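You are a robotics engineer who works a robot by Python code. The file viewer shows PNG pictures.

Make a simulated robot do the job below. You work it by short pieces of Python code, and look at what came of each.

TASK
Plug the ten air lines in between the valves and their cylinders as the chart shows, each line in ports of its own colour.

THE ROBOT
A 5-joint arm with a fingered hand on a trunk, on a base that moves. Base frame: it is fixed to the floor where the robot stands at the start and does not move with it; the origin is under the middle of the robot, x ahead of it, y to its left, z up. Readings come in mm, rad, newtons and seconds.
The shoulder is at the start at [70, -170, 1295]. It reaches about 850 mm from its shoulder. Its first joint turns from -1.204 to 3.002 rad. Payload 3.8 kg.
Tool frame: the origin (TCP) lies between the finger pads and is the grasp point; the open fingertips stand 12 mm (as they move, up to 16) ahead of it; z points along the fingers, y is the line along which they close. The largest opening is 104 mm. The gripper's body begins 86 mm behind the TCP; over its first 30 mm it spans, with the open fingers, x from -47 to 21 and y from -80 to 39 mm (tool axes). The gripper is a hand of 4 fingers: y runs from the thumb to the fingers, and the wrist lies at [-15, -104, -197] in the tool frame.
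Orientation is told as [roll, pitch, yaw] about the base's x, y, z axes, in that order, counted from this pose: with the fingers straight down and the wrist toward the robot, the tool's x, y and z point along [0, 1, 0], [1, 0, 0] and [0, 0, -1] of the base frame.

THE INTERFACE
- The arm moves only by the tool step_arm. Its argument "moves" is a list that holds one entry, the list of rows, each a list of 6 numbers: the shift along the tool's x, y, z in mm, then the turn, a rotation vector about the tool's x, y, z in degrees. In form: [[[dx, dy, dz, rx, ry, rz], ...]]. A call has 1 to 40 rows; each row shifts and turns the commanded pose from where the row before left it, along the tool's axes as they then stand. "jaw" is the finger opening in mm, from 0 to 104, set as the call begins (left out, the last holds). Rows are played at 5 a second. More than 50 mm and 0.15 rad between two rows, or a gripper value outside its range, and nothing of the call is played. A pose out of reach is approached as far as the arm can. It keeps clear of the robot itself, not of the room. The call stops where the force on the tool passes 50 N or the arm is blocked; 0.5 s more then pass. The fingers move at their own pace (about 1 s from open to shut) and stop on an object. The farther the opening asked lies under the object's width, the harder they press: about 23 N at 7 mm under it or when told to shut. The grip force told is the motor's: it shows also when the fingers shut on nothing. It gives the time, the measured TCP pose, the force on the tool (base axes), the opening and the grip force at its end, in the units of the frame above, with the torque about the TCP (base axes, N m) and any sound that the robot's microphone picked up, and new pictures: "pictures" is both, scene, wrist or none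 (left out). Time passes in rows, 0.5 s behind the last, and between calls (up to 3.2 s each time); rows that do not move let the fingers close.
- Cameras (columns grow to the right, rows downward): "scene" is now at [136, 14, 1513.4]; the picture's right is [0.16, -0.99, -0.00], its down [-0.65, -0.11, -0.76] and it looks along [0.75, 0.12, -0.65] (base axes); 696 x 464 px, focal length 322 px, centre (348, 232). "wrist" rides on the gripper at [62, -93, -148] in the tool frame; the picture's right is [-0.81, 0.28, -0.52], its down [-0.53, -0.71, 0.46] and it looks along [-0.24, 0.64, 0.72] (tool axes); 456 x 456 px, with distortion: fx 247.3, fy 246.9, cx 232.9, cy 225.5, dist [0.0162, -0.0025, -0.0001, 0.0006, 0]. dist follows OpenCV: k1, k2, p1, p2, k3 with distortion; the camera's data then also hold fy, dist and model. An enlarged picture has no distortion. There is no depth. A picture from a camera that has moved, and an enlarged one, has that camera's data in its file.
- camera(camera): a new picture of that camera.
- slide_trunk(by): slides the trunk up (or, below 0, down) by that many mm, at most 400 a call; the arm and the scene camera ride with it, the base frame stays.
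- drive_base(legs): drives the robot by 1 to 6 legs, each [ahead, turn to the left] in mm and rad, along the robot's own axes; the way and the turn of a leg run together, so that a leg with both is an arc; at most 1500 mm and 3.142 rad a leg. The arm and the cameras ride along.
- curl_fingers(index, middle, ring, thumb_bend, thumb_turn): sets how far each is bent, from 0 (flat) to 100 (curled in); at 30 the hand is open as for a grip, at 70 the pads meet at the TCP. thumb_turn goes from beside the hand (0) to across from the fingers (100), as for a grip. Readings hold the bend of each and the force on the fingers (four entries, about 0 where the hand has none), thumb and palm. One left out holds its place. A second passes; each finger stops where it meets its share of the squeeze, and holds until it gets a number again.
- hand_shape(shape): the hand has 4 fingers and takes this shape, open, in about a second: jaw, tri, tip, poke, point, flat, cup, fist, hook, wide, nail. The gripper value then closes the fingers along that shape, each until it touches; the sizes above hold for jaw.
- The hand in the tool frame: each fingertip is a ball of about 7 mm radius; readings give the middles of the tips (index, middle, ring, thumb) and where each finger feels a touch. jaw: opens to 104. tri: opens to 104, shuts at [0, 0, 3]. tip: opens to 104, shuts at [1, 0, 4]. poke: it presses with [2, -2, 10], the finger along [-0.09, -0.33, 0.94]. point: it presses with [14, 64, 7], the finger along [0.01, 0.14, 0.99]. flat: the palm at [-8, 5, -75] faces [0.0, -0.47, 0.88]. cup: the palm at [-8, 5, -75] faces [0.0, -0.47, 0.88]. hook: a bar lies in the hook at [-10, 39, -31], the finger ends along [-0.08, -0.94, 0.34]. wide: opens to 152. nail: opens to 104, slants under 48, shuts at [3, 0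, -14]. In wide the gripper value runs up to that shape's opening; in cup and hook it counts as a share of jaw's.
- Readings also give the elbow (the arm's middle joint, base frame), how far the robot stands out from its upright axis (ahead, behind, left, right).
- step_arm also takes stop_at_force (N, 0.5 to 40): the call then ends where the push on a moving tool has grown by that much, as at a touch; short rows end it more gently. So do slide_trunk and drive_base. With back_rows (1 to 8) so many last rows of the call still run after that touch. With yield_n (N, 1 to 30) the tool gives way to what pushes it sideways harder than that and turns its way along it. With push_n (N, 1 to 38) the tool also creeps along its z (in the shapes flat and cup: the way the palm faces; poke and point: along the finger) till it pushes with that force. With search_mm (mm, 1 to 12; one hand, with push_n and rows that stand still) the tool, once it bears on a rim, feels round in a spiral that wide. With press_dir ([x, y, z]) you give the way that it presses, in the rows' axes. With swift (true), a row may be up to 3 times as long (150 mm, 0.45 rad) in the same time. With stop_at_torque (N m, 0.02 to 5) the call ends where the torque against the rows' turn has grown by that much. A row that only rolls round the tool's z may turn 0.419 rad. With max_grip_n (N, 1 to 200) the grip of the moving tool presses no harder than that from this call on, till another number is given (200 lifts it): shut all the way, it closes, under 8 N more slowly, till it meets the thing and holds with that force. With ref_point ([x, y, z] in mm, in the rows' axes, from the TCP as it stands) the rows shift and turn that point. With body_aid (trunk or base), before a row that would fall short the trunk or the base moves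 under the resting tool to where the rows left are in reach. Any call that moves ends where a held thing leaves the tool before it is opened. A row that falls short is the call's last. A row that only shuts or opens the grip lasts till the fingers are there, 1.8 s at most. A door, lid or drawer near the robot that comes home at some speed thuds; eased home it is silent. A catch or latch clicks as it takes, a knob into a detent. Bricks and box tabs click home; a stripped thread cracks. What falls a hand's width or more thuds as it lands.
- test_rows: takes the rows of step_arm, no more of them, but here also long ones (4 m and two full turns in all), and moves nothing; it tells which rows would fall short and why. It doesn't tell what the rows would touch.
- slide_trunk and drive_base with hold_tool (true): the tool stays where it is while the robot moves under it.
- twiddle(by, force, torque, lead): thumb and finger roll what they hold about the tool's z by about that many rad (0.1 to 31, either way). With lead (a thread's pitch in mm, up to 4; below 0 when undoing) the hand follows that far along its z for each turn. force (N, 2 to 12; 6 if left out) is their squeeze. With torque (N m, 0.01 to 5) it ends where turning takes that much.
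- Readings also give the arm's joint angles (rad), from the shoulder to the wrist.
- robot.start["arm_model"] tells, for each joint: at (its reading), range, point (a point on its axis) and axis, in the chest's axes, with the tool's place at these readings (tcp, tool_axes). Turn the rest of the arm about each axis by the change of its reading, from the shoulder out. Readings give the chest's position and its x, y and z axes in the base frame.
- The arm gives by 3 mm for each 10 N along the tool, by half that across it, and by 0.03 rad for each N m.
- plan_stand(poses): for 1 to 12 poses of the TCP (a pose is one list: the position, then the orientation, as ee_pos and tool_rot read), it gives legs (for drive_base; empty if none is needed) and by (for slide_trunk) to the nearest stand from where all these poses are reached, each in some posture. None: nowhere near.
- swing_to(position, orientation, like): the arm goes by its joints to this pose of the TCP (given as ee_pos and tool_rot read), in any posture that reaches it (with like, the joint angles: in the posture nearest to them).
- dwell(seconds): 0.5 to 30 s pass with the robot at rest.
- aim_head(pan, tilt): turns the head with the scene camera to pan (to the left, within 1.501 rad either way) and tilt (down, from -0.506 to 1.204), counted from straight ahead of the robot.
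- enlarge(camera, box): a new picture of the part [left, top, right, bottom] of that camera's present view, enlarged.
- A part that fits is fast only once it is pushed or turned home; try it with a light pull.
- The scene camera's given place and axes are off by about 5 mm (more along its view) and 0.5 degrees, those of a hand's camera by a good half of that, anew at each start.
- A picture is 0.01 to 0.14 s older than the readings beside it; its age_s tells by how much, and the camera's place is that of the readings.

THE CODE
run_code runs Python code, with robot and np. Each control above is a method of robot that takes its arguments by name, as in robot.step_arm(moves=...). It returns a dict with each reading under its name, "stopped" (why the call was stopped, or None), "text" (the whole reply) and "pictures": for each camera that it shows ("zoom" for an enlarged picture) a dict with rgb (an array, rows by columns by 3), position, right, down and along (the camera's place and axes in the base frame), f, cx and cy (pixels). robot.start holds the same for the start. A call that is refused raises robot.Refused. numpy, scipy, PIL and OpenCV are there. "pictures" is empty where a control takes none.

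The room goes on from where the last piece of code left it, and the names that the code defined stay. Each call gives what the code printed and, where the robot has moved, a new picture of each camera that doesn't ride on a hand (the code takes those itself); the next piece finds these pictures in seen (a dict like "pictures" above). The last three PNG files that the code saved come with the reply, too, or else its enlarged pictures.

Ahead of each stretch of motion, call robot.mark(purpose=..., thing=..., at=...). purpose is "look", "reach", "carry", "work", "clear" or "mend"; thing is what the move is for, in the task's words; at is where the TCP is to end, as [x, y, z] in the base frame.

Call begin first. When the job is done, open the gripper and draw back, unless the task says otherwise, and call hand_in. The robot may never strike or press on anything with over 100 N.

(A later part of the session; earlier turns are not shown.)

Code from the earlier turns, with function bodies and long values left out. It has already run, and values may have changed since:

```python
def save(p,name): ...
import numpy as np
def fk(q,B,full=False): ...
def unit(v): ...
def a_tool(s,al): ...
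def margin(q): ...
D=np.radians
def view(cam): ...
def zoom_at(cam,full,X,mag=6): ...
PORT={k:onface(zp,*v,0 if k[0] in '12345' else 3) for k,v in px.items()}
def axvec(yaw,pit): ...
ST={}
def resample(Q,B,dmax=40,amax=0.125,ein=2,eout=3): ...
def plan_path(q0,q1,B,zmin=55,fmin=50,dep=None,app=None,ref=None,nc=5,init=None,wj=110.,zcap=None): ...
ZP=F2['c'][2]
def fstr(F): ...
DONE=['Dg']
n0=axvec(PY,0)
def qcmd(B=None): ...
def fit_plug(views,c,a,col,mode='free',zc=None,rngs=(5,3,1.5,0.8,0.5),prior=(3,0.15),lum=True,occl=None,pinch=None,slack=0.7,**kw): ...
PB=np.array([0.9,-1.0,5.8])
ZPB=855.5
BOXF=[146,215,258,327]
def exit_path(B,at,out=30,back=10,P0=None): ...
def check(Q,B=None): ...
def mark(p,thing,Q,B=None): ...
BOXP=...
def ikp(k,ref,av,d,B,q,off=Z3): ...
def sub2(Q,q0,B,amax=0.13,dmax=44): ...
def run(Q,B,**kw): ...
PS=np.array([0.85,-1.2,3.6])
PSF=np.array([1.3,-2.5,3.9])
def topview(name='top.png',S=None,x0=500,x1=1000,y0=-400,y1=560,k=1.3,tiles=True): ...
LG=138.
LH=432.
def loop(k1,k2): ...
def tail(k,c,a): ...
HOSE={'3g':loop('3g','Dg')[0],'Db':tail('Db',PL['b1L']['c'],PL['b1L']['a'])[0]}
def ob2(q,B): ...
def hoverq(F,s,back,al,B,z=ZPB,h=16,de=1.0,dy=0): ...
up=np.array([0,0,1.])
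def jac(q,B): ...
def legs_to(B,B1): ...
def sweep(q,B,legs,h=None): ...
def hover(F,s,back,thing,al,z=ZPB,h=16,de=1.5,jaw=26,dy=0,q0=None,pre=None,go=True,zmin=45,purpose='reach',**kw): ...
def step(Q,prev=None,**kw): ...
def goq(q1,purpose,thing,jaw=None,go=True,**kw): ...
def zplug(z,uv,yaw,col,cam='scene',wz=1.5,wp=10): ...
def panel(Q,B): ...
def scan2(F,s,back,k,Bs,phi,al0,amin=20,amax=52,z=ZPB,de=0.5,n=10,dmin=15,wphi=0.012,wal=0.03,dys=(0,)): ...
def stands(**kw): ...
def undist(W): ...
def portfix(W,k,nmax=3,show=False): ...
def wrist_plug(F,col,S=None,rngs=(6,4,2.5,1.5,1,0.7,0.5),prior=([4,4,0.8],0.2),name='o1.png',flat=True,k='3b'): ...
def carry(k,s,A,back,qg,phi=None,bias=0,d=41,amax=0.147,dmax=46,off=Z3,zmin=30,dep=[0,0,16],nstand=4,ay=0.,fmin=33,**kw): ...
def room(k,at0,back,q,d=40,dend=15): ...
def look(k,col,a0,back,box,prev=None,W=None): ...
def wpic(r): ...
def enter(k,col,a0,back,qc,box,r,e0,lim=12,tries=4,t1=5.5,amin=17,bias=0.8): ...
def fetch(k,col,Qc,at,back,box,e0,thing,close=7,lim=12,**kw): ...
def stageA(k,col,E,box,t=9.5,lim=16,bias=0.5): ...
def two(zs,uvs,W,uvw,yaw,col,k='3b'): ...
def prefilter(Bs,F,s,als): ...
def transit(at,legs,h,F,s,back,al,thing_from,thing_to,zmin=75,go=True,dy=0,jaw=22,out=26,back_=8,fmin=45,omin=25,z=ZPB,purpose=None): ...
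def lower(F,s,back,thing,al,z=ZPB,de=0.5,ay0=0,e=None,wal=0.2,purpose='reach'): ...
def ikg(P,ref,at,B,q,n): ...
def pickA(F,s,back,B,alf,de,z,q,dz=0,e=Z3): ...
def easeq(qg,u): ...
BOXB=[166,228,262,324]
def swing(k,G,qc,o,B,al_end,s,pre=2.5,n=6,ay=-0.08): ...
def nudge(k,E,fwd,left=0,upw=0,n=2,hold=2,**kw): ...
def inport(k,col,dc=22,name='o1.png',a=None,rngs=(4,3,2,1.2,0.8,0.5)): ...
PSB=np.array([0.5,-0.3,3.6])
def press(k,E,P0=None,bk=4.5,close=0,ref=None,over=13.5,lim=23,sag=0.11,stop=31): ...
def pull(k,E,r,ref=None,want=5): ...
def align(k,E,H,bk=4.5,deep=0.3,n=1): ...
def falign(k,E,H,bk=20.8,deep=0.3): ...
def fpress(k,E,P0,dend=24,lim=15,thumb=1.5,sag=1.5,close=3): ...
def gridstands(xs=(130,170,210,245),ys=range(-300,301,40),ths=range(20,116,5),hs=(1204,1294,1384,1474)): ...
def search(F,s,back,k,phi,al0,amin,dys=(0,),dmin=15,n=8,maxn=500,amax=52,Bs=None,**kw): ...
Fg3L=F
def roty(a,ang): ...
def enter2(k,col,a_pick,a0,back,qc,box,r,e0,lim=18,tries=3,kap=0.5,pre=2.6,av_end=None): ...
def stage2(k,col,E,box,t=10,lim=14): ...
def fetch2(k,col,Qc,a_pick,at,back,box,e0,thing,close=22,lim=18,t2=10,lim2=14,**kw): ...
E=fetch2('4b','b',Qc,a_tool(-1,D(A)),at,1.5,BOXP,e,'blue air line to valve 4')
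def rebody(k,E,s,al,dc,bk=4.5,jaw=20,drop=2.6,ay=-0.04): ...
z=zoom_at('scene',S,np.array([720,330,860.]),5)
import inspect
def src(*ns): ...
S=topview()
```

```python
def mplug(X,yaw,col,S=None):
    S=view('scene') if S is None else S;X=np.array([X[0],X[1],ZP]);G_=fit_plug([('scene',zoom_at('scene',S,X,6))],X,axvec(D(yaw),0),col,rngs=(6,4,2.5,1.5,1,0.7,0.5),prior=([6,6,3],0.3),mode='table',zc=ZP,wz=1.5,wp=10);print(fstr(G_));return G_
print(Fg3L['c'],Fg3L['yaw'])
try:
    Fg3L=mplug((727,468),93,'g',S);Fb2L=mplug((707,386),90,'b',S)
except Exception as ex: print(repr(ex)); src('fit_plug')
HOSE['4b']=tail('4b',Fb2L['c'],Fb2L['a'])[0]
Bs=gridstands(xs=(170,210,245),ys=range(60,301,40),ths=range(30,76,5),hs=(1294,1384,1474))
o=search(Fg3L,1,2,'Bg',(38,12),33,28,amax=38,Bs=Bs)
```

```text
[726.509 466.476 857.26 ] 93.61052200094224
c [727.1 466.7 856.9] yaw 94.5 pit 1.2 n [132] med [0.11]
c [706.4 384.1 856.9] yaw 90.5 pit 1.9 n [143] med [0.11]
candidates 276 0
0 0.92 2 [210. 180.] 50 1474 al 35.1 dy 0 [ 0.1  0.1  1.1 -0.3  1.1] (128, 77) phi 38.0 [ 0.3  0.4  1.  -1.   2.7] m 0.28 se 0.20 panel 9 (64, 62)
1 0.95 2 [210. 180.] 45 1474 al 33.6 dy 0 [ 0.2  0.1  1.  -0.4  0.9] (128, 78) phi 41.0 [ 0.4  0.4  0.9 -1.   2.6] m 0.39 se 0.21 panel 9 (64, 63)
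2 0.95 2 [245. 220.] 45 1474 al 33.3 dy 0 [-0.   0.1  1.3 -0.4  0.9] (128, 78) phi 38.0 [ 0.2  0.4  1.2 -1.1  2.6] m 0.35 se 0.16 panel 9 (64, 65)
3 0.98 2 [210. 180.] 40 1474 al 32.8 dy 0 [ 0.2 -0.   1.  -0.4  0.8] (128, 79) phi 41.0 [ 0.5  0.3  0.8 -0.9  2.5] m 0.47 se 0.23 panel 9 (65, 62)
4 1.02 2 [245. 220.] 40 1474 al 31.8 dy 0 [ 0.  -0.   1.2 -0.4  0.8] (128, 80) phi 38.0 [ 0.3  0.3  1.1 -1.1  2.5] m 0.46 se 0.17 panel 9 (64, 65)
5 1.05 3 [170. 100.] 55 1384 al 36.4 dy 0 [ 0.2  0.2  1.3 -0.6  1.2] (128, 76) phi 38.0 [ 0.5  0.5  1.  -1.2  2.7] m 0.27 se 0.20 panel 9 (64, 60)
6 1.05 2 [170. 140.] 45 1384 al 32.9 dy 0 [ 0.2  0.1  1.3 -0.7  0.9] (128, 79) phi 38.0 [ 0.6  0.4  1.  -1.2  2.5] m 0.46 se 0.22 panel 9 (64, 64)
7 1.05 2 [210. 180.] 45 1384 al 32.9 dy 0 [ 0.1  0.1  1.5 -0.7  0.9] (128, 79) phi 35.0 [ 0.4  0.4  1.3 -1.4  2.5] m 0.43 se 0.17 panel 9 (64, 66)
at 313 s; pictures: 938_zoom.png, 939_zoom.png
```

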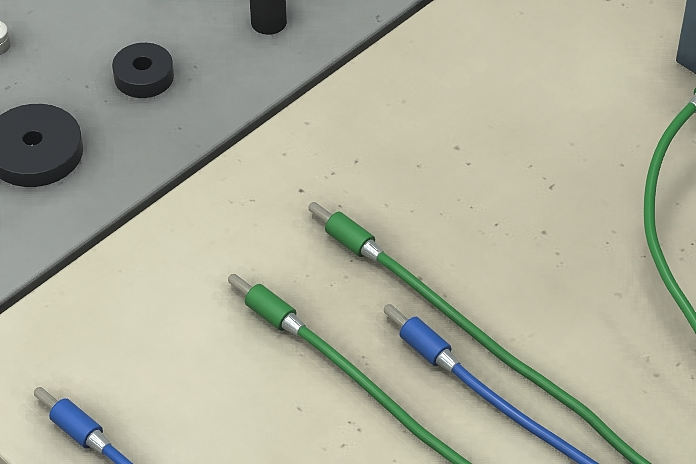

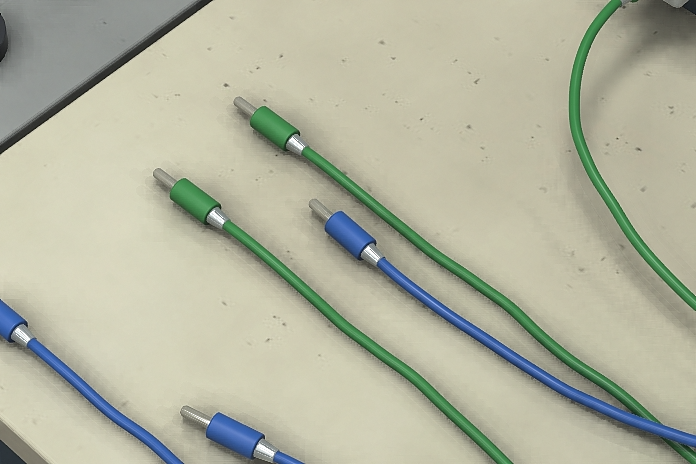

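```python
Fb3L=mplug((580,333),107,'b',S)
import io,contextlib
def quiet(f,*a,**k):
    with contextlib.redirect_stdout(io.StringIO()): return f(*a,**k)
Bs=gridstands(xs=(170,210,245),ys=range(100,301,40),ths=range(30,66,5),hs=(1384,1474))
res={}
for nm,F_,k in (('Bg',Fg3L,'Bg'),('Ab',Fb2L,'Ab'),('Bb',Fb3L,'Bb')):
    o=quiet(search,F_,1,2,k,(38,15),33,28,amax=38,Bs=Bs);res[nm]={}
    for x in o:
        key=tuple(np.round([x[2][0],x[2][1],np.degrees(x[2][2]),x[2][3]]).astype(int).tolist())
        if key not in res[nm]: res[nm][key]=x
    print(nm,len(res[nm]))
ks=set(res['Bg'])&set(res['Ab'])
for key in sorted(ks,key=lambda k_:res['Bg'][k_][0]+res['Ab'][k_][0])[:14]:
    print(key,[(nm,round(res[nm][key][0],2),res[nm][key][3],res[nm][key][5],round(res[nm][key][7],2)) for nm in res if key in res[nm]])
print(sorted([(round(v[0],2),k_,v[3],v[5]) for k_,v in res['Bb'].items()])[:10])
```

```text
c [578.8 331.9 857. ] yaw 109.0 pit 2.3 n [161] med [0.1]
Bg 41
Ab 36
Bb 6
(210, 180, 45, 1474) [('Bg', np.float64(0.95), np.float64(33.6), np.float64(41.0), np.float64(0.39)), ('Ab', np.float64(1.04), np.float64(34.2), np.float64(47.0), np.float64(0.35))]
(210, 180, 40, 1474) [('Bg', np.float64(0.98), np.float64(32.8), np.float64(41.0), np.float64(0.47)), ('Ab', np.float64(1.09), np.float64(31.6), np.float64(47.0), np.float64(0.46))]
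(245, 220, 45, 1474) [('Bg', np.float64(0.95), np.float64(33.3), np.float64(38.0), np.float64(0.35)), ('Ab', np.float64(1.12), np.float64(35.2), np.float64(47.0), np.float64(0.3))]
(245, 220, 40, 1474) [('Bg', np.float64(1.02), np.float64(31.8), np.float64(38.0), np.float64(0.46)), ('Ab', np.float64(1.12), np.float64(31.0), np.float64(44.0), np.float64(0.46))]
(210, 180, 45, 1384) [('Bg', np.float64(1.05), np.float64(32.9), np.float64(35.0), np.float64(0.43)), ('Ab', np.float64(1.1), np.float64(32.3), np.float64(44.0), np.float64(0.42))]
(210, 220, 45, 1474) [('Bg', np.float64(1.11), np.float64(29.9), np.float64(32.0), np.float64(0.47)), ('Ab', np.float64(1.05), np.float64(30.5), np.float64(41.0), np.float64(0.44))]
(210, 220, 50, 1474) [('Bg', np.float64(1.06), np.float64(31.3), np.float64(29.0), np.float64(0.37)), ('Ab', np.float64(1.1), np.float64(37.0), np.float64(41.0), np.float64(0.24))]
(170, 140, 50, 1384) [('Bg', np.float64(1.1), np.float64(32.1), np.float64(32.0), np.float64(0.43)), ('Ab', np.float64(1.06), np.float64(32.2), np.float64(41.0), np.float64(0.4))]
(210, 180, 50, 1384) [('Bg', np.float64(1.08), np.float64(33.1), np.float64(29.0), np.float64(0.36)), ('Ab', np.float64(1.12), np.float64(36.9), np.float64(41.0), np.float64(0.27))]
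(170, 140, 45, 1384) [('Bg', np.float64(1.05), np.float64(32.9), np.float64(38.0), np.float64(0.46)), ('Ab', np.float64(1.16), np.float64(31.5), np.float64(44.0), np.float64(0.45))]
(170, 180, 50, 1474) [('Bg', np.float64(1.24), np.float64(30.0), np.float64(32.0), np.float64(0.46)), ('Ab', np.float64(0.98), np.float64(31.8), np.float64(41.0), np.float64(0.4))]
(170, 140, 55, 1384) [('Bg', np.float64(1.13), np.float64(31.2), np.float64(29.0), np.float64(0.4)), ('Ab', np.float64(1.1), np.float64(36.3), np.float64(41.0), np.float64(0.28))]
(245, 220, 45, 1384) [('Bg', np.float64(1.14), np.float64(32.5), np.float64(32.0), np.float64(0.4)), ('Ab', np.float64(1.11), np.float64(33.7), np.float64(41.0), np.float64(0.37))]
(170, 140, 50, 1474) [('Bg', np.float64(1.14), np.float64(33.9), np.float64(38.0), np.float64(0.37)), ('Ab', np.float64(1.12), np.float64(36.0), np.float64(47.0), np.float64(0.29))]
[(np.float64(0.86), (210, 100, 60, 1474), np.float64(30.9), np.float64(29.0)), (np.float64(0.92), (245, 100, 55, 1474), np.float64(29.4), np.float64(32.0)), (np.float64(1.11), (245, 100, 60, 1384), np.float64(35.0), np.float64(29.0)), (np.float64(1.18), (245, 100, 55, 1384), np.float64(29.3), np.float64(29.0)), (np.float64(1.18), (245, 100, 60, 1474), np.float64(34.6), np.float64(32.0)), (np.float64(1.21), (245, 140, 60, 1474), np.float64(34.4), np.float64(29.0))]
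at 313 s; pictures: 940_zoom.png
```

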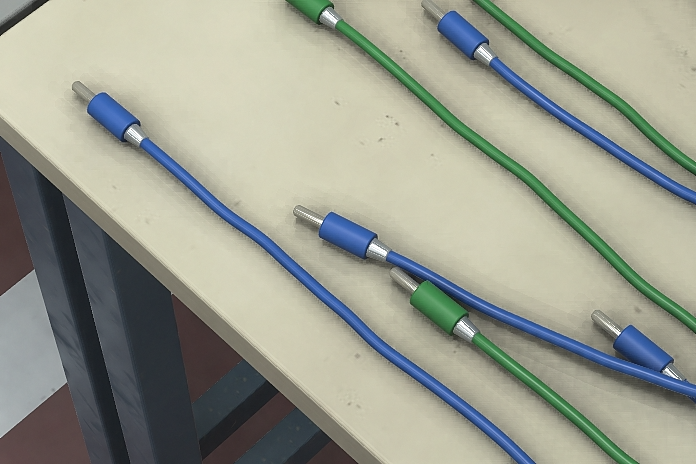

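```python
B1=np.array([210,180,D(45),ST['B'][3]]);legs,_=legs_to(ST['B'],B1);print(legs)
at=E['av']
transit(at,legs,B1[3],Fg3L,1,2,33.6,'blue line V4–A, valve end','green line V1–B, cylinder end',jaw=20,go=False,z=855.8)
```

```text
[[346.2316481629963, -0.17300889581448242], [0.0, -0.6988937154902071]]
waypoint [-0.52  0.84  1.56 -0.14  0.79] [[631.0, 246.0, 944.0], [698.0, 510.0, 944.0], [797.0, 123.0, 944.0]] min table/face/hose 75 112 25
rows 15 
 table [92, 94, 101, 113, 123, 115, 108, 103, 98, 94, 88, 83, 79, 76, 75] 
 face [10, 10, 13, 17, 30, 57, 82, 109, 138, 166, 194, 217, 238, 253, 261] 
 plugs [-2, -2, 1, 11, 20, 15, 18, 40, 58, 65, 71, 82, 106, 125, 136] 
 elbow 412.0 every row is in reach
at 313 s; pictures: scene
```

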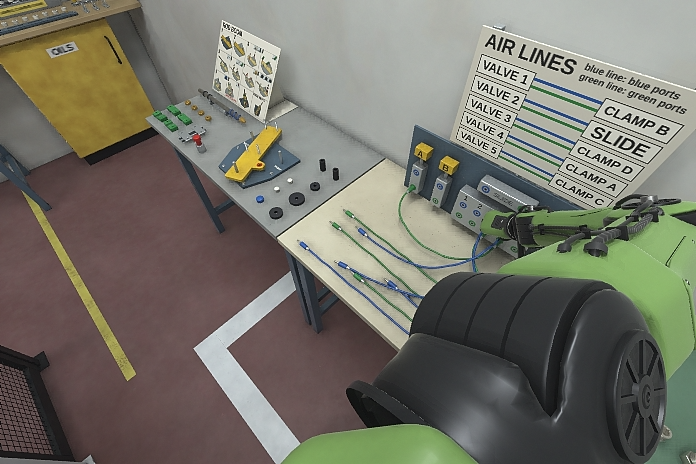

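```python
r=transit(at,legs,B1[3],Fg3L,1,2,33.6,'blue line V4–A, valve end','green line V1–B, cylinder end',jaw=20,z=855.8)
S=topview()
```

```text
waypoint [-0.52  0.84  1.56 -0.14  0.79] [[631.0, 246.0, 944.0], [698.0, 510.0, 944.0], [797.0, 123.0, 944.0]] min table/face/hose 75 112 25
rows 15 
 table [92, 94, 101, 113, 123, 115, 108, 103, 98, 94, 88, 83, 79, 76, 75] 
 face [10, 10, 13, 17, 30, 57, 82, 109, 138, 166, 194, 217, 238, 253, 261] 
 plugs [-2, -2, 1, 11, 20, 15, 18, 40, 58, 65, 71, 82, 106, 125, 136] 
 elbow 412.0 every row is in reach
  t 316.3 F [ 1.2  0.  -0.3] w 22.4 g 0.1 stop None heard None
[0.0, 0.0, 0.1, 0.0, 0.0, 0.0]
  t 320.6 F [ 0.2 -0.1 -0.3] w 22.4 g 0.0 stop None heard None
   sync: meas-cmd [0.7 0.2 0.7] [0. 1. 2.]
[208.5 183.6] 46.2 1475.0
at 321 s; pictures: scene, top.png
```

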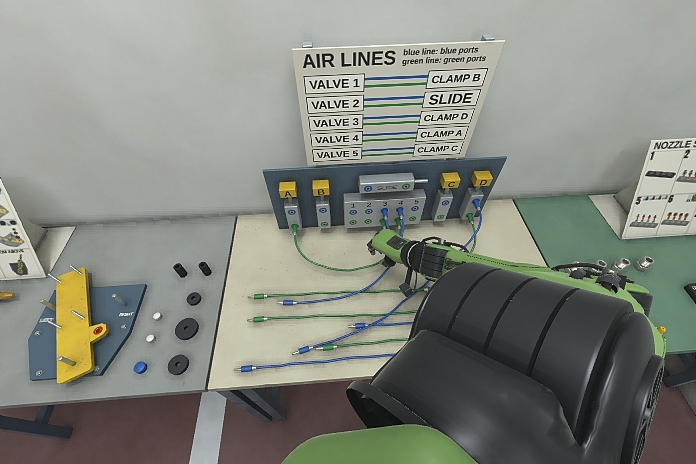

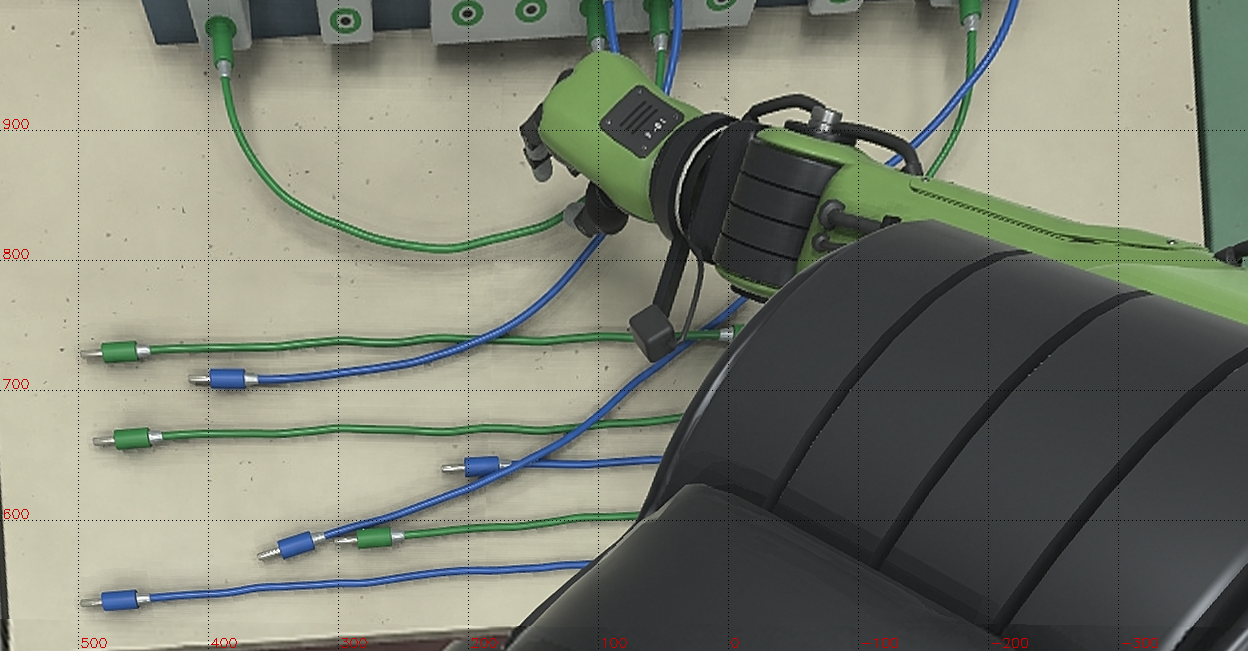

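```python
Fg3L=mplug((727,467),94,'g',S)
th='green line V1–B, cylinder end'
Q=hover(Fg3L,1,2,th,33.6,z=855.8,de=0.5,jaw=23,zmin=40)
F=wrist_plug(Fg3L,'g',k='Bg');e=F['e']
```

```text
c [728.4 466.9 857. ] yaw 95.6 pit 3.8 n [167] med [0.08]
alpha 29.0 q [ 0.15  0.08  1.07 -0.39  0.93] at grasp (126, 78) face [153.]
rows 11 
 table [74, 70, 64, 60, 55, 51, 49, 46, 35, 23, 14] 
 face [121, 124, 128, 132, 136, 139, 143, 146, 148, 151, 153] 
 plugs [36, 46, 46, 44, 39, 44, 51, 64, 71, 78, 81] 
 elbow 289.0 every row is in reach
  t 323.8 F [-0.3  0.5 -0.6] w 25.1 g 0.1 stop None heard None
   portfix [0.3 0.3 1.3] [('Ab', [0.3, 0.4, 1.4])]
c [728.4 466.2 857.1] yaw 93.7 pit 0.0 n [92] med [0.03] moved [ 0.  -0.7  0.2] e [1.7 0.7 0.3]
at 324 s; pictures: scene, w.png, o1.png
```

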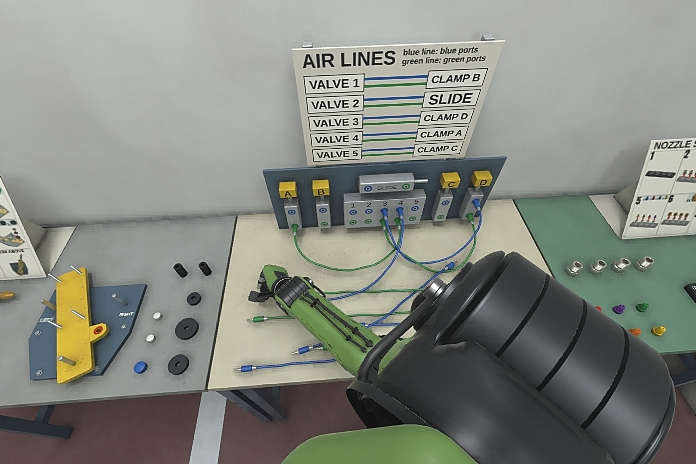

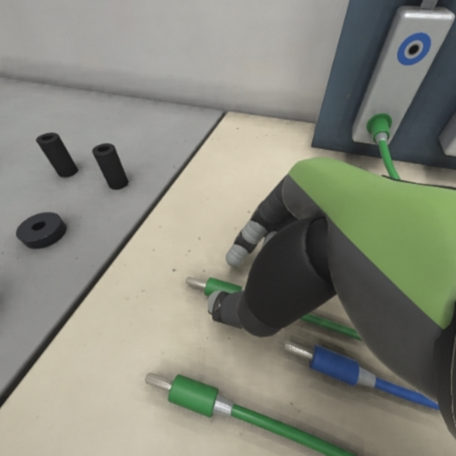

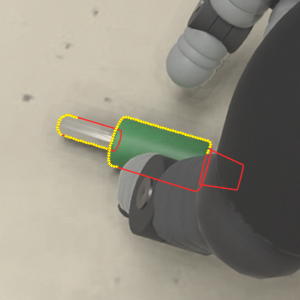

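```python
k='Bg';col='g';s=1;back=2
qg,A=lower(F,s,back,th,33,z=855.6,e=e,de=0.5)
Qc,at=carry(k,s,A,back,qg,phi=38,bias=-3,ay=-0.05,off=-e)
room(k,at,back,Qc[-1])
```

```text
t 325.1 F [-0.9 -0.3  1.9] w 21.6 g 5.0 stop None heard None
tip centres above table [ 9.7 10.4] F [-0.9 -0.3  1.9] [0.1, 0.0, 0.0, 0.1, 1.8, 0.1]
alpha 36.0 flat 36 ay -0.1 tips (along, side) [(np.float64(-1.0), np.float64(-13.9)), (np.float64(-1.9), np.float64(14.7))] touch [None, None, None, [-4.1, -16.4, 10.8]]
phi 37.0 q [ 0.31  0.37  1.05 -1.11  2.63] of [np.float64(37.0)]
rows 14 
 table [7, 19, 28, 37, 44, 51, 56, 57, 54, 49, 45, 42, 40, 40] 
 panel [162, 151, 133, 119, 109, 101, 93, 85, 77, 70, 63, 55, 46, 36] 
 plugs [77, 64, 48, 39, 29, 25, 16, 14, 21, 22, 32, 36, 41, 47] 
 pinch [[728, 461, 865], [753, 433, 888], [784, 396, 906], [812, 361, 919], [842, 331, 920], [868, 307, 911], [887, 288, 907]] every row is in reach
(0,0) m 0.37/0.41 miss 0.0 panel 6 ob (64, 67) | (10,0) m 0.15/0.19 miss 0.0 panel 6 ob (66, 49) | (-10,0) m 0.57/0.61 miss 0.0 panel 6 ob (63, 74) | (0,6) m 0.42/0.46 miss 0.0 panel 7 ob (64, 67) | (0,-6) m 0.33/0.37 miss 0.0 panel 4 ob (64, 67)
at 325 s; pictures: scene
```

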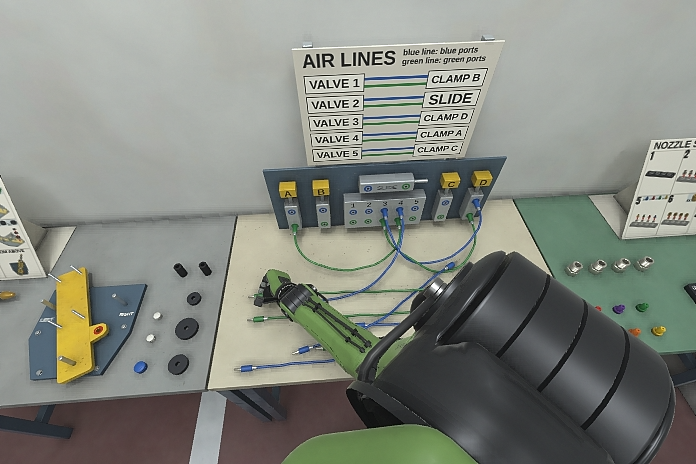

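```python
Qc[:4]=easeq(qg,-1)
E=fetch2(k,col,Qc,a_tool(s,D(A)),at,back,BOXB,e,th)
```

```text
t 329.3 F [ 0.1 -0.1  0. ] w 13.4 g 10.3 stop None heard None
  look n 93/97 ports 2 tip depth -14.0 off [ 1.  -3.3] dir 1.0 -0.8 | alpha 33.9 out 1.1 along 0.1 y -0.1 ay -3
   e [-1.2  0.2 -0.6] drift 2.0 tilt 0.4 tip now [17.   0.6 -2.9] rows 3
  t 330.4 F [-3.1 -0.6  1.7] w 12.7 g 13.6 stop None heard None
  look n 59/61 ports 2 tip depth 5.1 off [-0.3  2.5] dir -0.5 5.8 | alpha 27.8 out 0.8 along -0.5 y -0.2 ay -6
  t 331.6 F [-3.  -0.4  0.5] w 11.6 g 13.7 stop None heard None
  look n 50/59 ports 2 tip depth 8.5 off [-0.4  1.6] dir -1.7 1.8 | alpha 30.4 out 0.8 along -0.9 y -0.4 ay -3
   pinch [22.9 -1.1  2.7] [11.1, 0.0, 0.0, 0.1, 11.3, 0.0] axial 3.0 side(left,up) -0.2 0.5 | moment at hole (left,up) 7 16 | as side force on the tool -0.6 0.2
at 332 s; pictures: scene, o1.png
```

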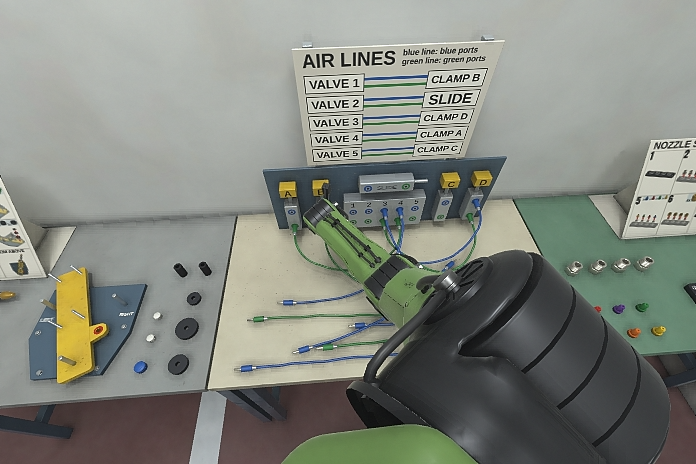

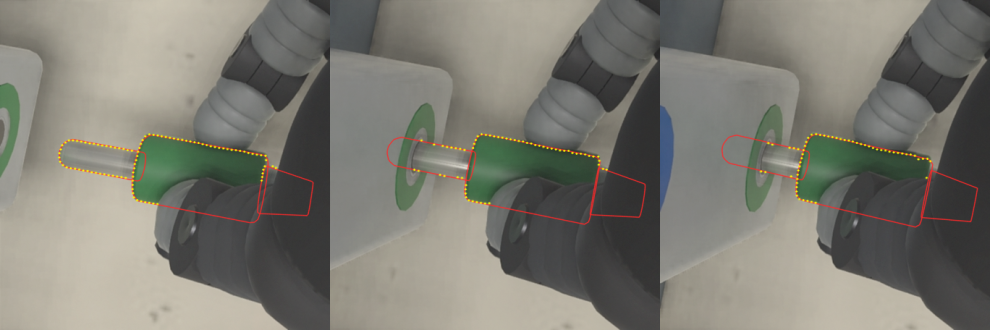

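```python
def referr(k,E,dc,al=33,ay=-0.22,drop=5.5,jaw=22,bk=20.5,go=True):
    B=E['B'];q0=E['q'];at=unit(a_tool(1,D(al))+[0,ay,0])
    q1=ikp(k,PSF,at,dc+bk,B,q0,E['o']-up*drop);Q=np.r_[[q0],sub2([q0+(q1-q0)*u for u in (0.3,0.7,1)],q0,B)];q2=ikp(k,PSF,at,30,B,q1,E['o'])
    print('   ',panel(np.r_[Q,[q2]],B).round(),ob2(q1,B),ob2(q2,B),'margins %.2f %.2f'%(margin(q1),margin(q2)),q1.round(2),'miss %.1f'%np.degrees(np.arccos(min(1,(fk(q1,B)[1]@at)@n0))))
    if not go: return
    mark('work','set the fingers behind the plug for the final press',Q);r=run(Q,B,jaw=jaw);E.update(q=Q[-1],av=at);return r
dc=31-8.5
r=referr(k,E,dc)
H=inport(k,col,dc,a=unit(n0+0.1*up))
```

```text
[10. 16. 24. 30. 17.] (67, 45) (65, 58) margins 0.29 0.31 [ 0.42  0.35  0.91 -1.2   2.71] miss 0.0
  t 334.0 F [ 0.7 -0.5  0.6] w 24.4 g 0.0 stop None heard None
n [120] centre [21.3 -0.2 -1.8] tip [-9.6  0.4  0.8] dir 1.2 4.7 last shift -0.2 pinch [42.1 -0.3 -5.7] e [ 0.5  1.  -0.5]
at 334 s; pictures: scene, o1.png
```

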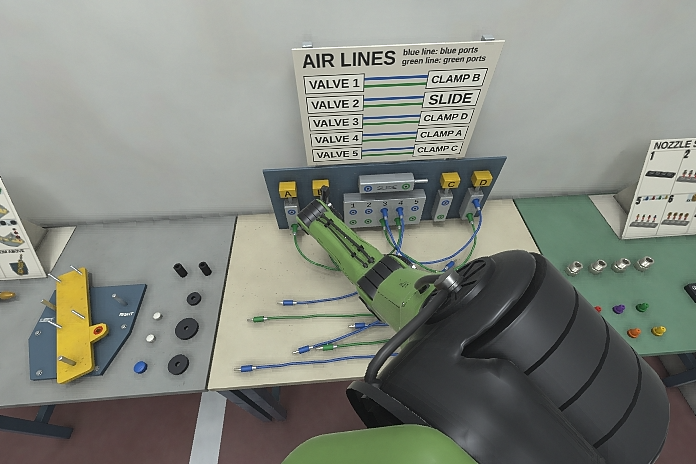

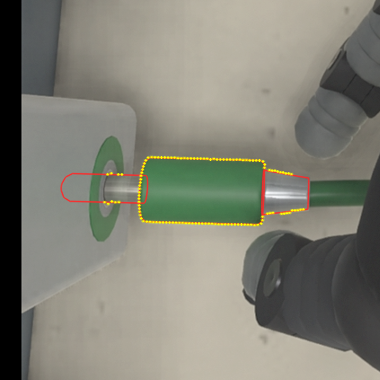

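```python
P0=falign(k,E,H);print(P0)
r=fpress(k,E,P0,dend=22,lim=11,thumb=3.8,sag=0.7)
z=zoom_at('wrist',wpic(r),PORT[k]-20*n0,3);save(z,'o1.png')
```

```text
t 334.7 F [ 0.6  0.5 -0.6] w 24.4 g 0.0 stop None heard None
[41.99  -0.619 -3.473]
  t 338.4 F [-10.5  -0.7  -3.2] w 1.6 g 10.5 stop None heard snap
   pinch [28.2  1.9 -0.6] [11.4, 0.1, 0.1, 0.1, 8.2, 0.0] [1.2, 8.0, 5.3] [-2.8, -7.9, 1.9] margin 0.32 axial 10.5 side(left,up) -0.1 -3.2 | moment at hole (left,up) -45 -8 | as side force on the tool 0.2 -1.3
at 339 s; pictures: scene, o1.png
```

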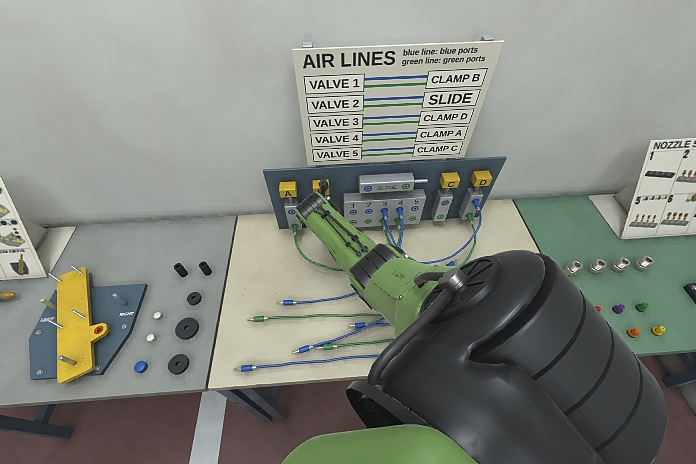

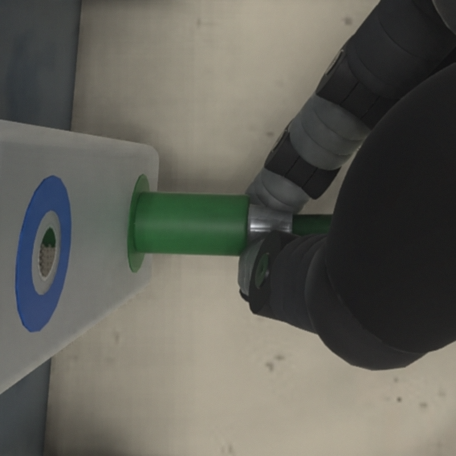

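```python
def fpull(k,E,r,want=7,left=-3,upw=0):
    Fa=-np.array(r['contact_force'])@n0;p=fk(E['q'],E['B'])[0]-(Fa*0.55+want)*n0
    robot.mark(purpose='work',thing='light pull on the plug in port '+k,at=p.round().tolist());r=nudge(k,E,-(Fa*0.55+want),left,upw,n=3,hold=2)
    if np.array(r['contact_force'])@n0>2 and k not in DONE: DONE.append(k)
    print(DONE);return r
r=fpull(k,E,r,left=-3,upw=-0.5)
z=zoom_at('wrist',wpic(r),PORT[k]-20*n0,3);save(z,'o1.png')
S=topview()
```

```text
t 339.8 F [ 4.   1.5 -3.5] w 1.4 g 11.2 stop None heard None
   pinch [31.9  0.3  0.8] [9.3, 0.1, 0.0, 0.1, 7.9, 0.0] axial -4.1 side(left,up) 1.3 -3.5 | moment at hole (left,up) -103 -34 | as side force on the tool 0.9 -2.8
['Dg', '3g', 'Db', 'Ag', '4g', '3b', '4b', 'Bg']
at 340 s; pictures: scene, o1.png, top.png
```

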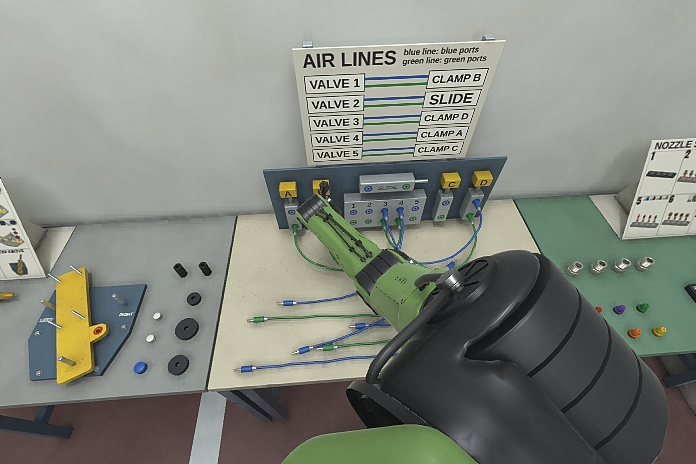

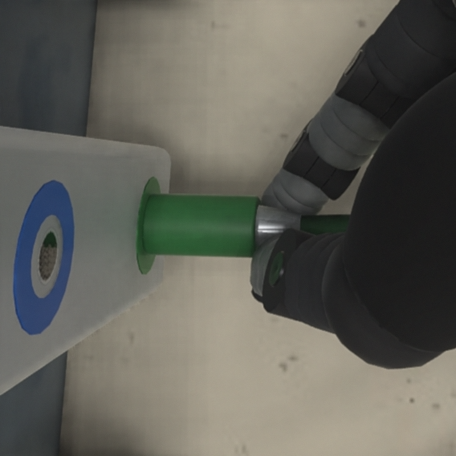

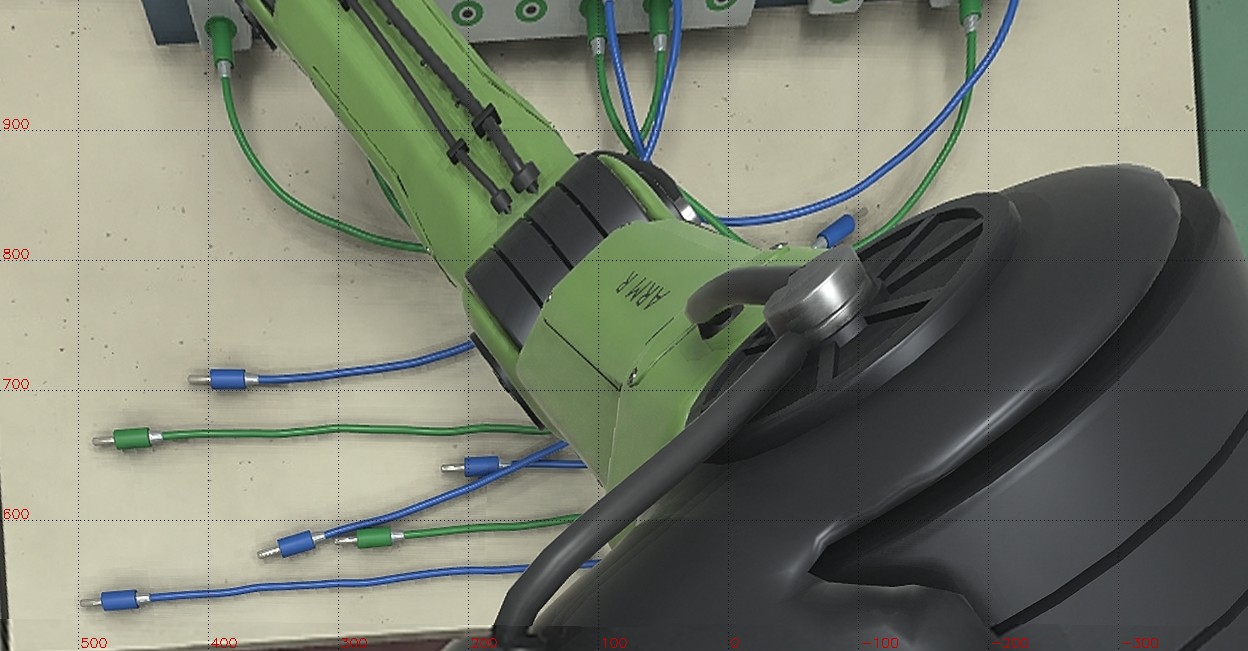

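```python
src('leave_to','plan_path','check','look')
Fb2L=mplug((707,385),90,'b',S)
HOSE['Bg']=tail('Bg',np.array([743,-15,ZP]),axvec(D(-91),0))[0];print(HOSE['Bg'][::3].round())
```

```text
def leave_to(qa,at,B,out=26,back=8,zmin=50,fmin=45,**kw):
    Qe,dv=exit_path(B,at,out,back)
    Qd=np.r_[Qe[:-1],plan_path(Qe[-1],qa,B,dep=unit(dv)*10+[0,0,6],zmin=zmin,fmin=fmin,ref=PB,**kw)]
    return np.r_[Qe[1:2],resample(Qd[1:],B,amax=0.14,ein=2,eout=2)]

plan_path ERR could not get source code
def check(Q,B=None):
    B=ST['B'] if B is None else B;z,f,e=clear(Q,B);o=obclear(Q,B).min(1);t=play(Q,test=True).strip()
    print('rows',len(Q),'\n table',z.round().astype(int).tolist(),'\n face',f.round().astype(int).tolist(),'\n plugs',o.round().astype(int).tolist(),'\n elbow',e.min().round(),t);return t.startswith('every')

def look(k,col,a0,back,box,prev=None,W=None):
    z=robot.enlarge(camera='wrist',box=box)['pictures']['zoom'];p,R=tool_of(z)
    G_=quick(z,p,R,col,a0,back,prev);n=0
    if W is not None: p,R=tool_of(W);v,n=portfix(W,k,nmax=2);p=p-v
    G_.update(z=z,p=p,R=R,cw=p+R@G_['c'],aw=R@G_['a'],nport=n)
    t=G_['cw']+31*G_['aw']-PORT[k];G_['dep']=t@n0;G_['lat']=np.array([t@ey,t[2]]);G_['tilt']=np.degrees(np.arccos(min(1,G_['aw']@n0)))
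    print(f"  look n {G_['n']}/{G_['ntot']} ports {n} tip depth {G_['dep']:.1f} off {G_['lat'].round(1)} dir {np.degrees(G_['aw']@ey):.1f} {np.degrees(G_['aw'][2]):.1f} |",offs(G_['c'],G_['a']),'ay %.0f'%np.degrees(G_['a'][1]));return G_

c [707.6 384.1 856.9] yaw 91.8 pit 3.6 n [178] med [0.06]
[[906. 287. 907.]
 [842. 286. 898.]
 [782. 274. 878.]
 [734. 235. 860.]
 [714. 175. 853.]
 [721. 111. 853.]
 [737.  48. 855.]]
at 340 s; pictures: 990_zoom.png
```

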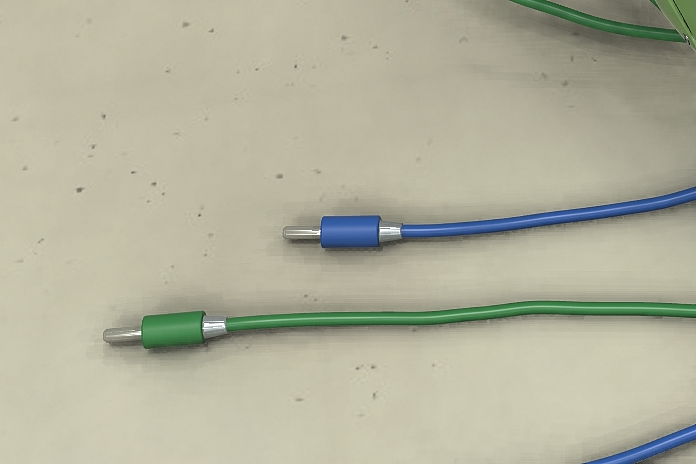

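```python
def lhover(at,F,s,back,th0,th1,al,z=ZPB,de=0.5,dy=0,out=26,back_=8,jaw=23,zmin=45,go=True,h=16,**kw):
    B=ST['B'];q0=qcmd();qh,A=hoverq(F,s,back,al,B,z=z,de=de,dy=dy,h=h);print('alpha',A,qh.round(2))
    Qe,dv=exit_path(B,at,out,back_)
    Qd=np.r_[Qe[:-1],plan_path(Qe[-1],qh,B,dep=unit(dv)*10+[0,0,6],app=[0,0,8],zmin=zmin,fmin=45,ref=PB,**kw)]
    Q=np.r_[Qe[1:2],resample(Qd[1:],B,amax=0.14,ein=2,eout=2)];Q=np.r_[[q0],sub2(Q,q0,B,amax=0.148,dmax=49)]
    if check(Q) and go:
        mark('reach',th1,Q);r=run(Q,B,jaw=jaw)
        if r['stopped'] and 'left the tool' in r['stopped']: print('REPEAT needed')
    return Q
th='blue line V4–A, cylinder end'
Q=lhover(E['av'],Fb2L,1,2,'',th,33,z=855.8,go=False)
```

```text
alpha 30.0 [-0.11  0.17  1.4  -0.47  1.07]
rows 19 
 table [41, 44, 51, 67, 73, 71, 70, 68, 67, 64, 60, 56, 53, 51, 47, 41, 32, 23, 14] 
 face [23, 24, 26, 32, 43, 53, 61, 70, 76, 83, 92, 101, 111, 123, 137, 152, 166, 176, 180] 
 plugs [0, 0, 5, 22, 25, 19, 16, 14, 17, 21, 21, 18, 25, 36, 44, 49, 54, 56, 55] 
 elbow 290.0 every row is in reach
at 340 s; pictures: scene
```

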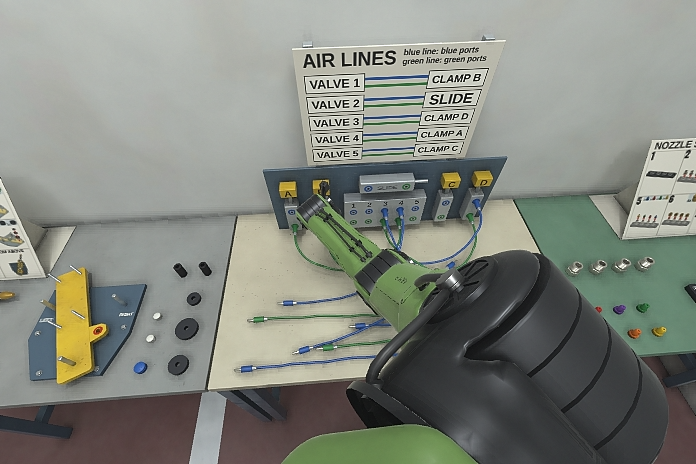

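```python
def runsplit(Q,th0,th1,jaw=23,n=5):
    B=ST['B'];mark('clear',th0,Q[:n]);r=run(Q[:n],B,jaw=jaw)
    if r['stopped']: return r
    mark('reach',th1,Q);return run(Q[n:],B)
r=runsplit(Q,'green line V1–B, cylinder end',th)
F=wrist_plug(Fb2L,'b',k='Ab');e=F['e']
```

```text
t 342.4 F [-0.3 -0.1 -0.3] w 22.5 g 0.2 stop None heard None
  t 345.7 F [0.1 0.3 0.6] w 22.5 g 0.1 stop None heard None
   portfix [-0.1 -1.1  0.1] [('Ab', [0.1, -1.1, 0.0]), ('Bb', [-0.2, -1.1, 0.2])]
c [706.6 384.5 857.3] yaw 91.1 pit 0.1 n [88] med [0.04] moved [-1.   0.4  0.3] e [-0.4  1.2 -0.7]
at 346 s; pictures: scene, w.png, o1.png
```

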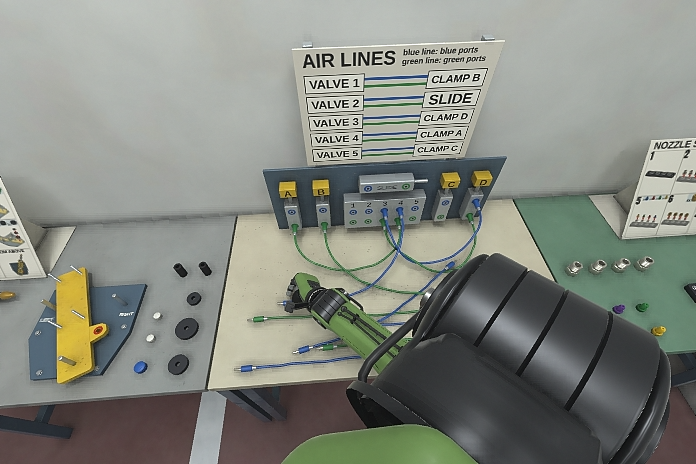

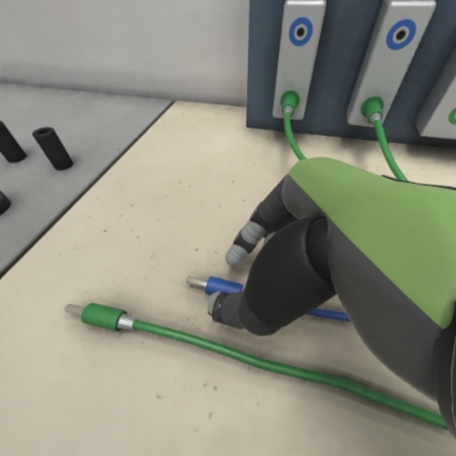

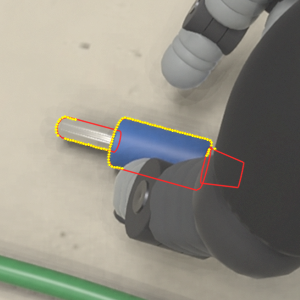

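```python
k='Ab';col='b';HOSE.pop('4b')
qg,A=lower(F,s,back,th,33,z=855.2,e=e,de=0.5)
Qc,at=carry(k,s,A,back,qg,phi=45,bias=-3,ay=-0.05,off=-e)
room(k,at,back,Qc[-1]);print(loop('4b','Ab')[1:])
```

```text
t 347.2 F [-0.6  0.7  5.2] w 22.3 g 0.1 stop None heard None
tip centres above table [8.7 9.9] F [-0.6  0.7  5.2] [3.0, 0.0, 0.1, 0.1, 1.2, 0.0]
alpha 34.9 flat 35 ay -0.1 tips (along, side) [(np.float64(-1.9), np.float64(-21.7)), (np.float64(-2.4), np.float64(17.6))] touch [[-3.8, 20.0, 10.3], None, None, [-5.0, -21.0, 12.4]]
phi 43.0 q [ 0.42  0.29  1.16 -1.29  2.63] of [np.float64(43.0)]
rows 14 
 table [10, 18, 25, 33, 42, 49, 56, 63, 71, 80, 88, 96, 102, 104] 
 panel [178, 167, 151, 136, 122, 110, 100, 92, 85, 74, 63, 55, 45, 34] 
 plugs [49, 46, 40, 39, 30, 27, 26, 24, 24, 27, 33, 40, 45, 46] 
 pinch [[710, 381, 868], [738, 382, 885], [772, 383, 904], [804, 382, 920], [834, 380, 937], [863, 378, 956], [883, 376, 970]] every row is in reach
(0,0) m 0.37/0.40 miss 0.0 panel 6 ob (42, 58) | (10,0) m 0.15/0.18 miss 0.0 panel 6 ob (40, 49) | (-10,0) m 0.55/0.59 miss 0.0 panel 6 ob (43, 62) | (0,6) m 0.42/0.46 miss 0.0 panel 7 ob (42, 56) | (0,-6) m 0.32/0.35 miss 0.0 panel 4 ob (42, 60)
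(array([ 0.   , -0.005, -0.013]),)
at 351 s; pictures: scene
```

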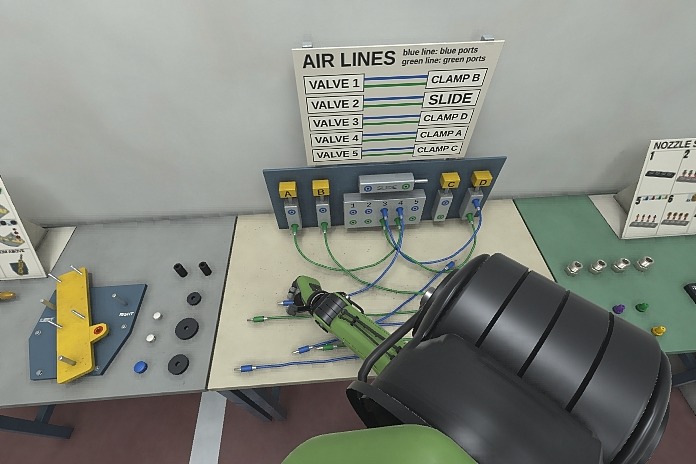

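```python
r=ST['r'];print(r['text'][:1500])
W=view('wrist');z=zoom_at('wrist',W,F['c'],3);save(z,'o1.png')
```

```text
clock: 347.2
ee_pos: [708.9, 377.5, 862.7]
tool_rot: [0.611, 0.006, 0.019]
contact_force: [-0.6, 0.7, 5.2]
torque: [0.0, -0.01, 0.0]
gripper_width: 22.3
grasp_force: 0.1
shape: tip
bend: [60.0, 93.0, 95.0, 61.0, 100.0]
finger forces: [3.0, 0.0, 0.1, 0.1, 1.2, 0.0]
fingertips: [[0.5, 19.4, 4.1], [-8.4, -4.1, -48.1], [-25.1, -6.7, -56.6], [0.7, -19.9, 3.0]]
touch: [[-3.8, 20.0, 10.3], -, -, [-5.0, -21.0, 12.4]]
joint angles: [-0.093, 0.168, 0.0, 1.318, 0.0, -0.384, 1.089]
elbow: [420.3, 76.2, 1138.3]
joints allow a turn about the tool's z of: [0.0, 0.0]
trunk travel left (down, up): [-927.0, 13.0]
robot x, y, heading: [207.7, 185.0, 0.807]
stands out: [515.0, 272.0, 309.0, 313.0]
chest position: [206.4, 183.8, 1473.8]
chest axes: [[0.692, 0.7219, 0.0004], [-0.7219, 0.692, 0.0001], [-0.0002, -0.0003, 1.0]]
head pan, tilt: [-0.819, 0.92]
at 351 s; pictures: o1.png
```

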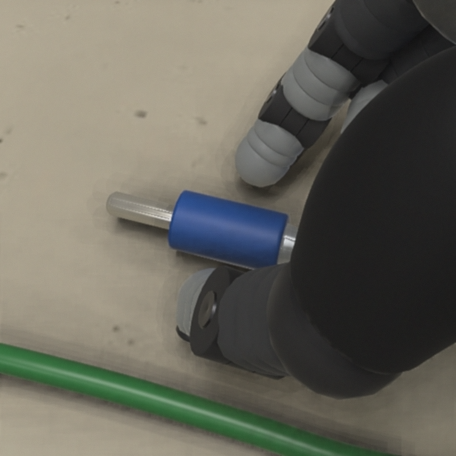

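```python
Qc[:4]=easeq(qg,-0.4)
E=fetch2(k,col,Qc,a_tool(s,D(A)),at,back,BOXB,e,th)
```

```text
t 354.8 F [-0.5 -0.5 -0.2] w 8.5 g 10.1 stop None heard None
  look n 75/87 ports 2 tip depth -11.6 off [ 4.8 -0.3] dir 5.0 -1.3 | alpha 36.0 out 1.4 along 0.2 y -1.6 ay -6
   e [-0.9  0.8 -0.9] drift -1.2 tilt 5.7 tip now [14.6  4.8 -0.5] rows 4
  t 356.5 F [-1.6 -1.9  0.3] w 8.3 g 13.5 stop None heard None
  look n 42/57 ports 0 tip depth 4.4 off [-0.4  4.9] dir -2.1 7.2 | alpha 24.9 out 1.7 along 0.5 y -2.2 ay -6
   e [-0.9  0.8 -0.9] drift -1.2 tilt 7.3 tip now [-1.5 -0.2  4.4] rows 4
  t 358.1 F [-1.  -1.1  1.3] w 0.0 g 4.7 stop None heard None
  look n 17/26 ports 0 tip depth 2.4 off [2.2 7.1] dir 8.5 10.0 | alpha 28.5 out 0.9 along -3.0 y -0.2 ay -16
no fit
at 358 s; pictures: scene, o1.png
```

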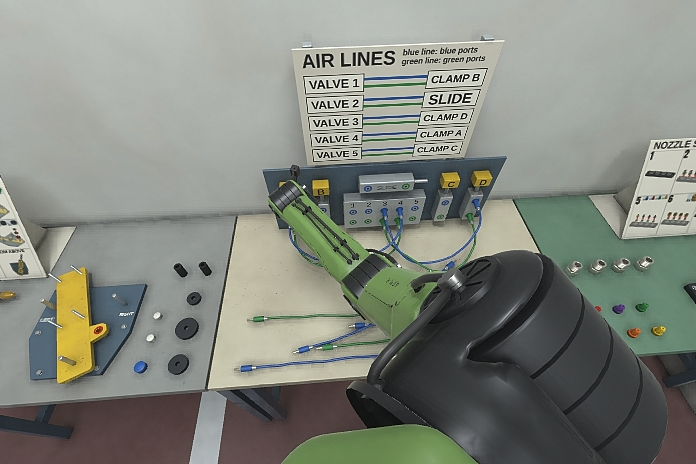

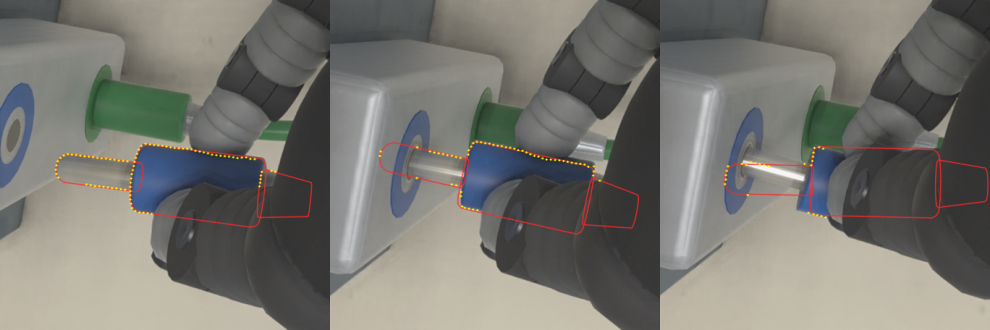

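```python
W=view('wrist');z=zoom_at('wrist',W,PORT[k]-25*n0,2.5);save(z,'o1.png');save(W,'w.png')
S=view('scene');z=zoom_at('scene',S,PORT[k]-55*n0,4);save(z,'o2.png');print(ST['r']['finger forces'],ST['r']['fingertips'],ST['r']['touch'])
```

```text
[2.4, 0.0, 0.1, 0.1, 2.3, 0.0] [[2.5, 8.1, 4.9], [-9.9, -4.0, -46.6], [-24.8, -6.8, -55.4], [-0.2, -5.1, 3.2]] [[-1.4, 5.2, 8.2], None, None, [-1.0, -0.7, 7.5]]
at 358 s; pictures: o1.png, w.png, o2.png
```

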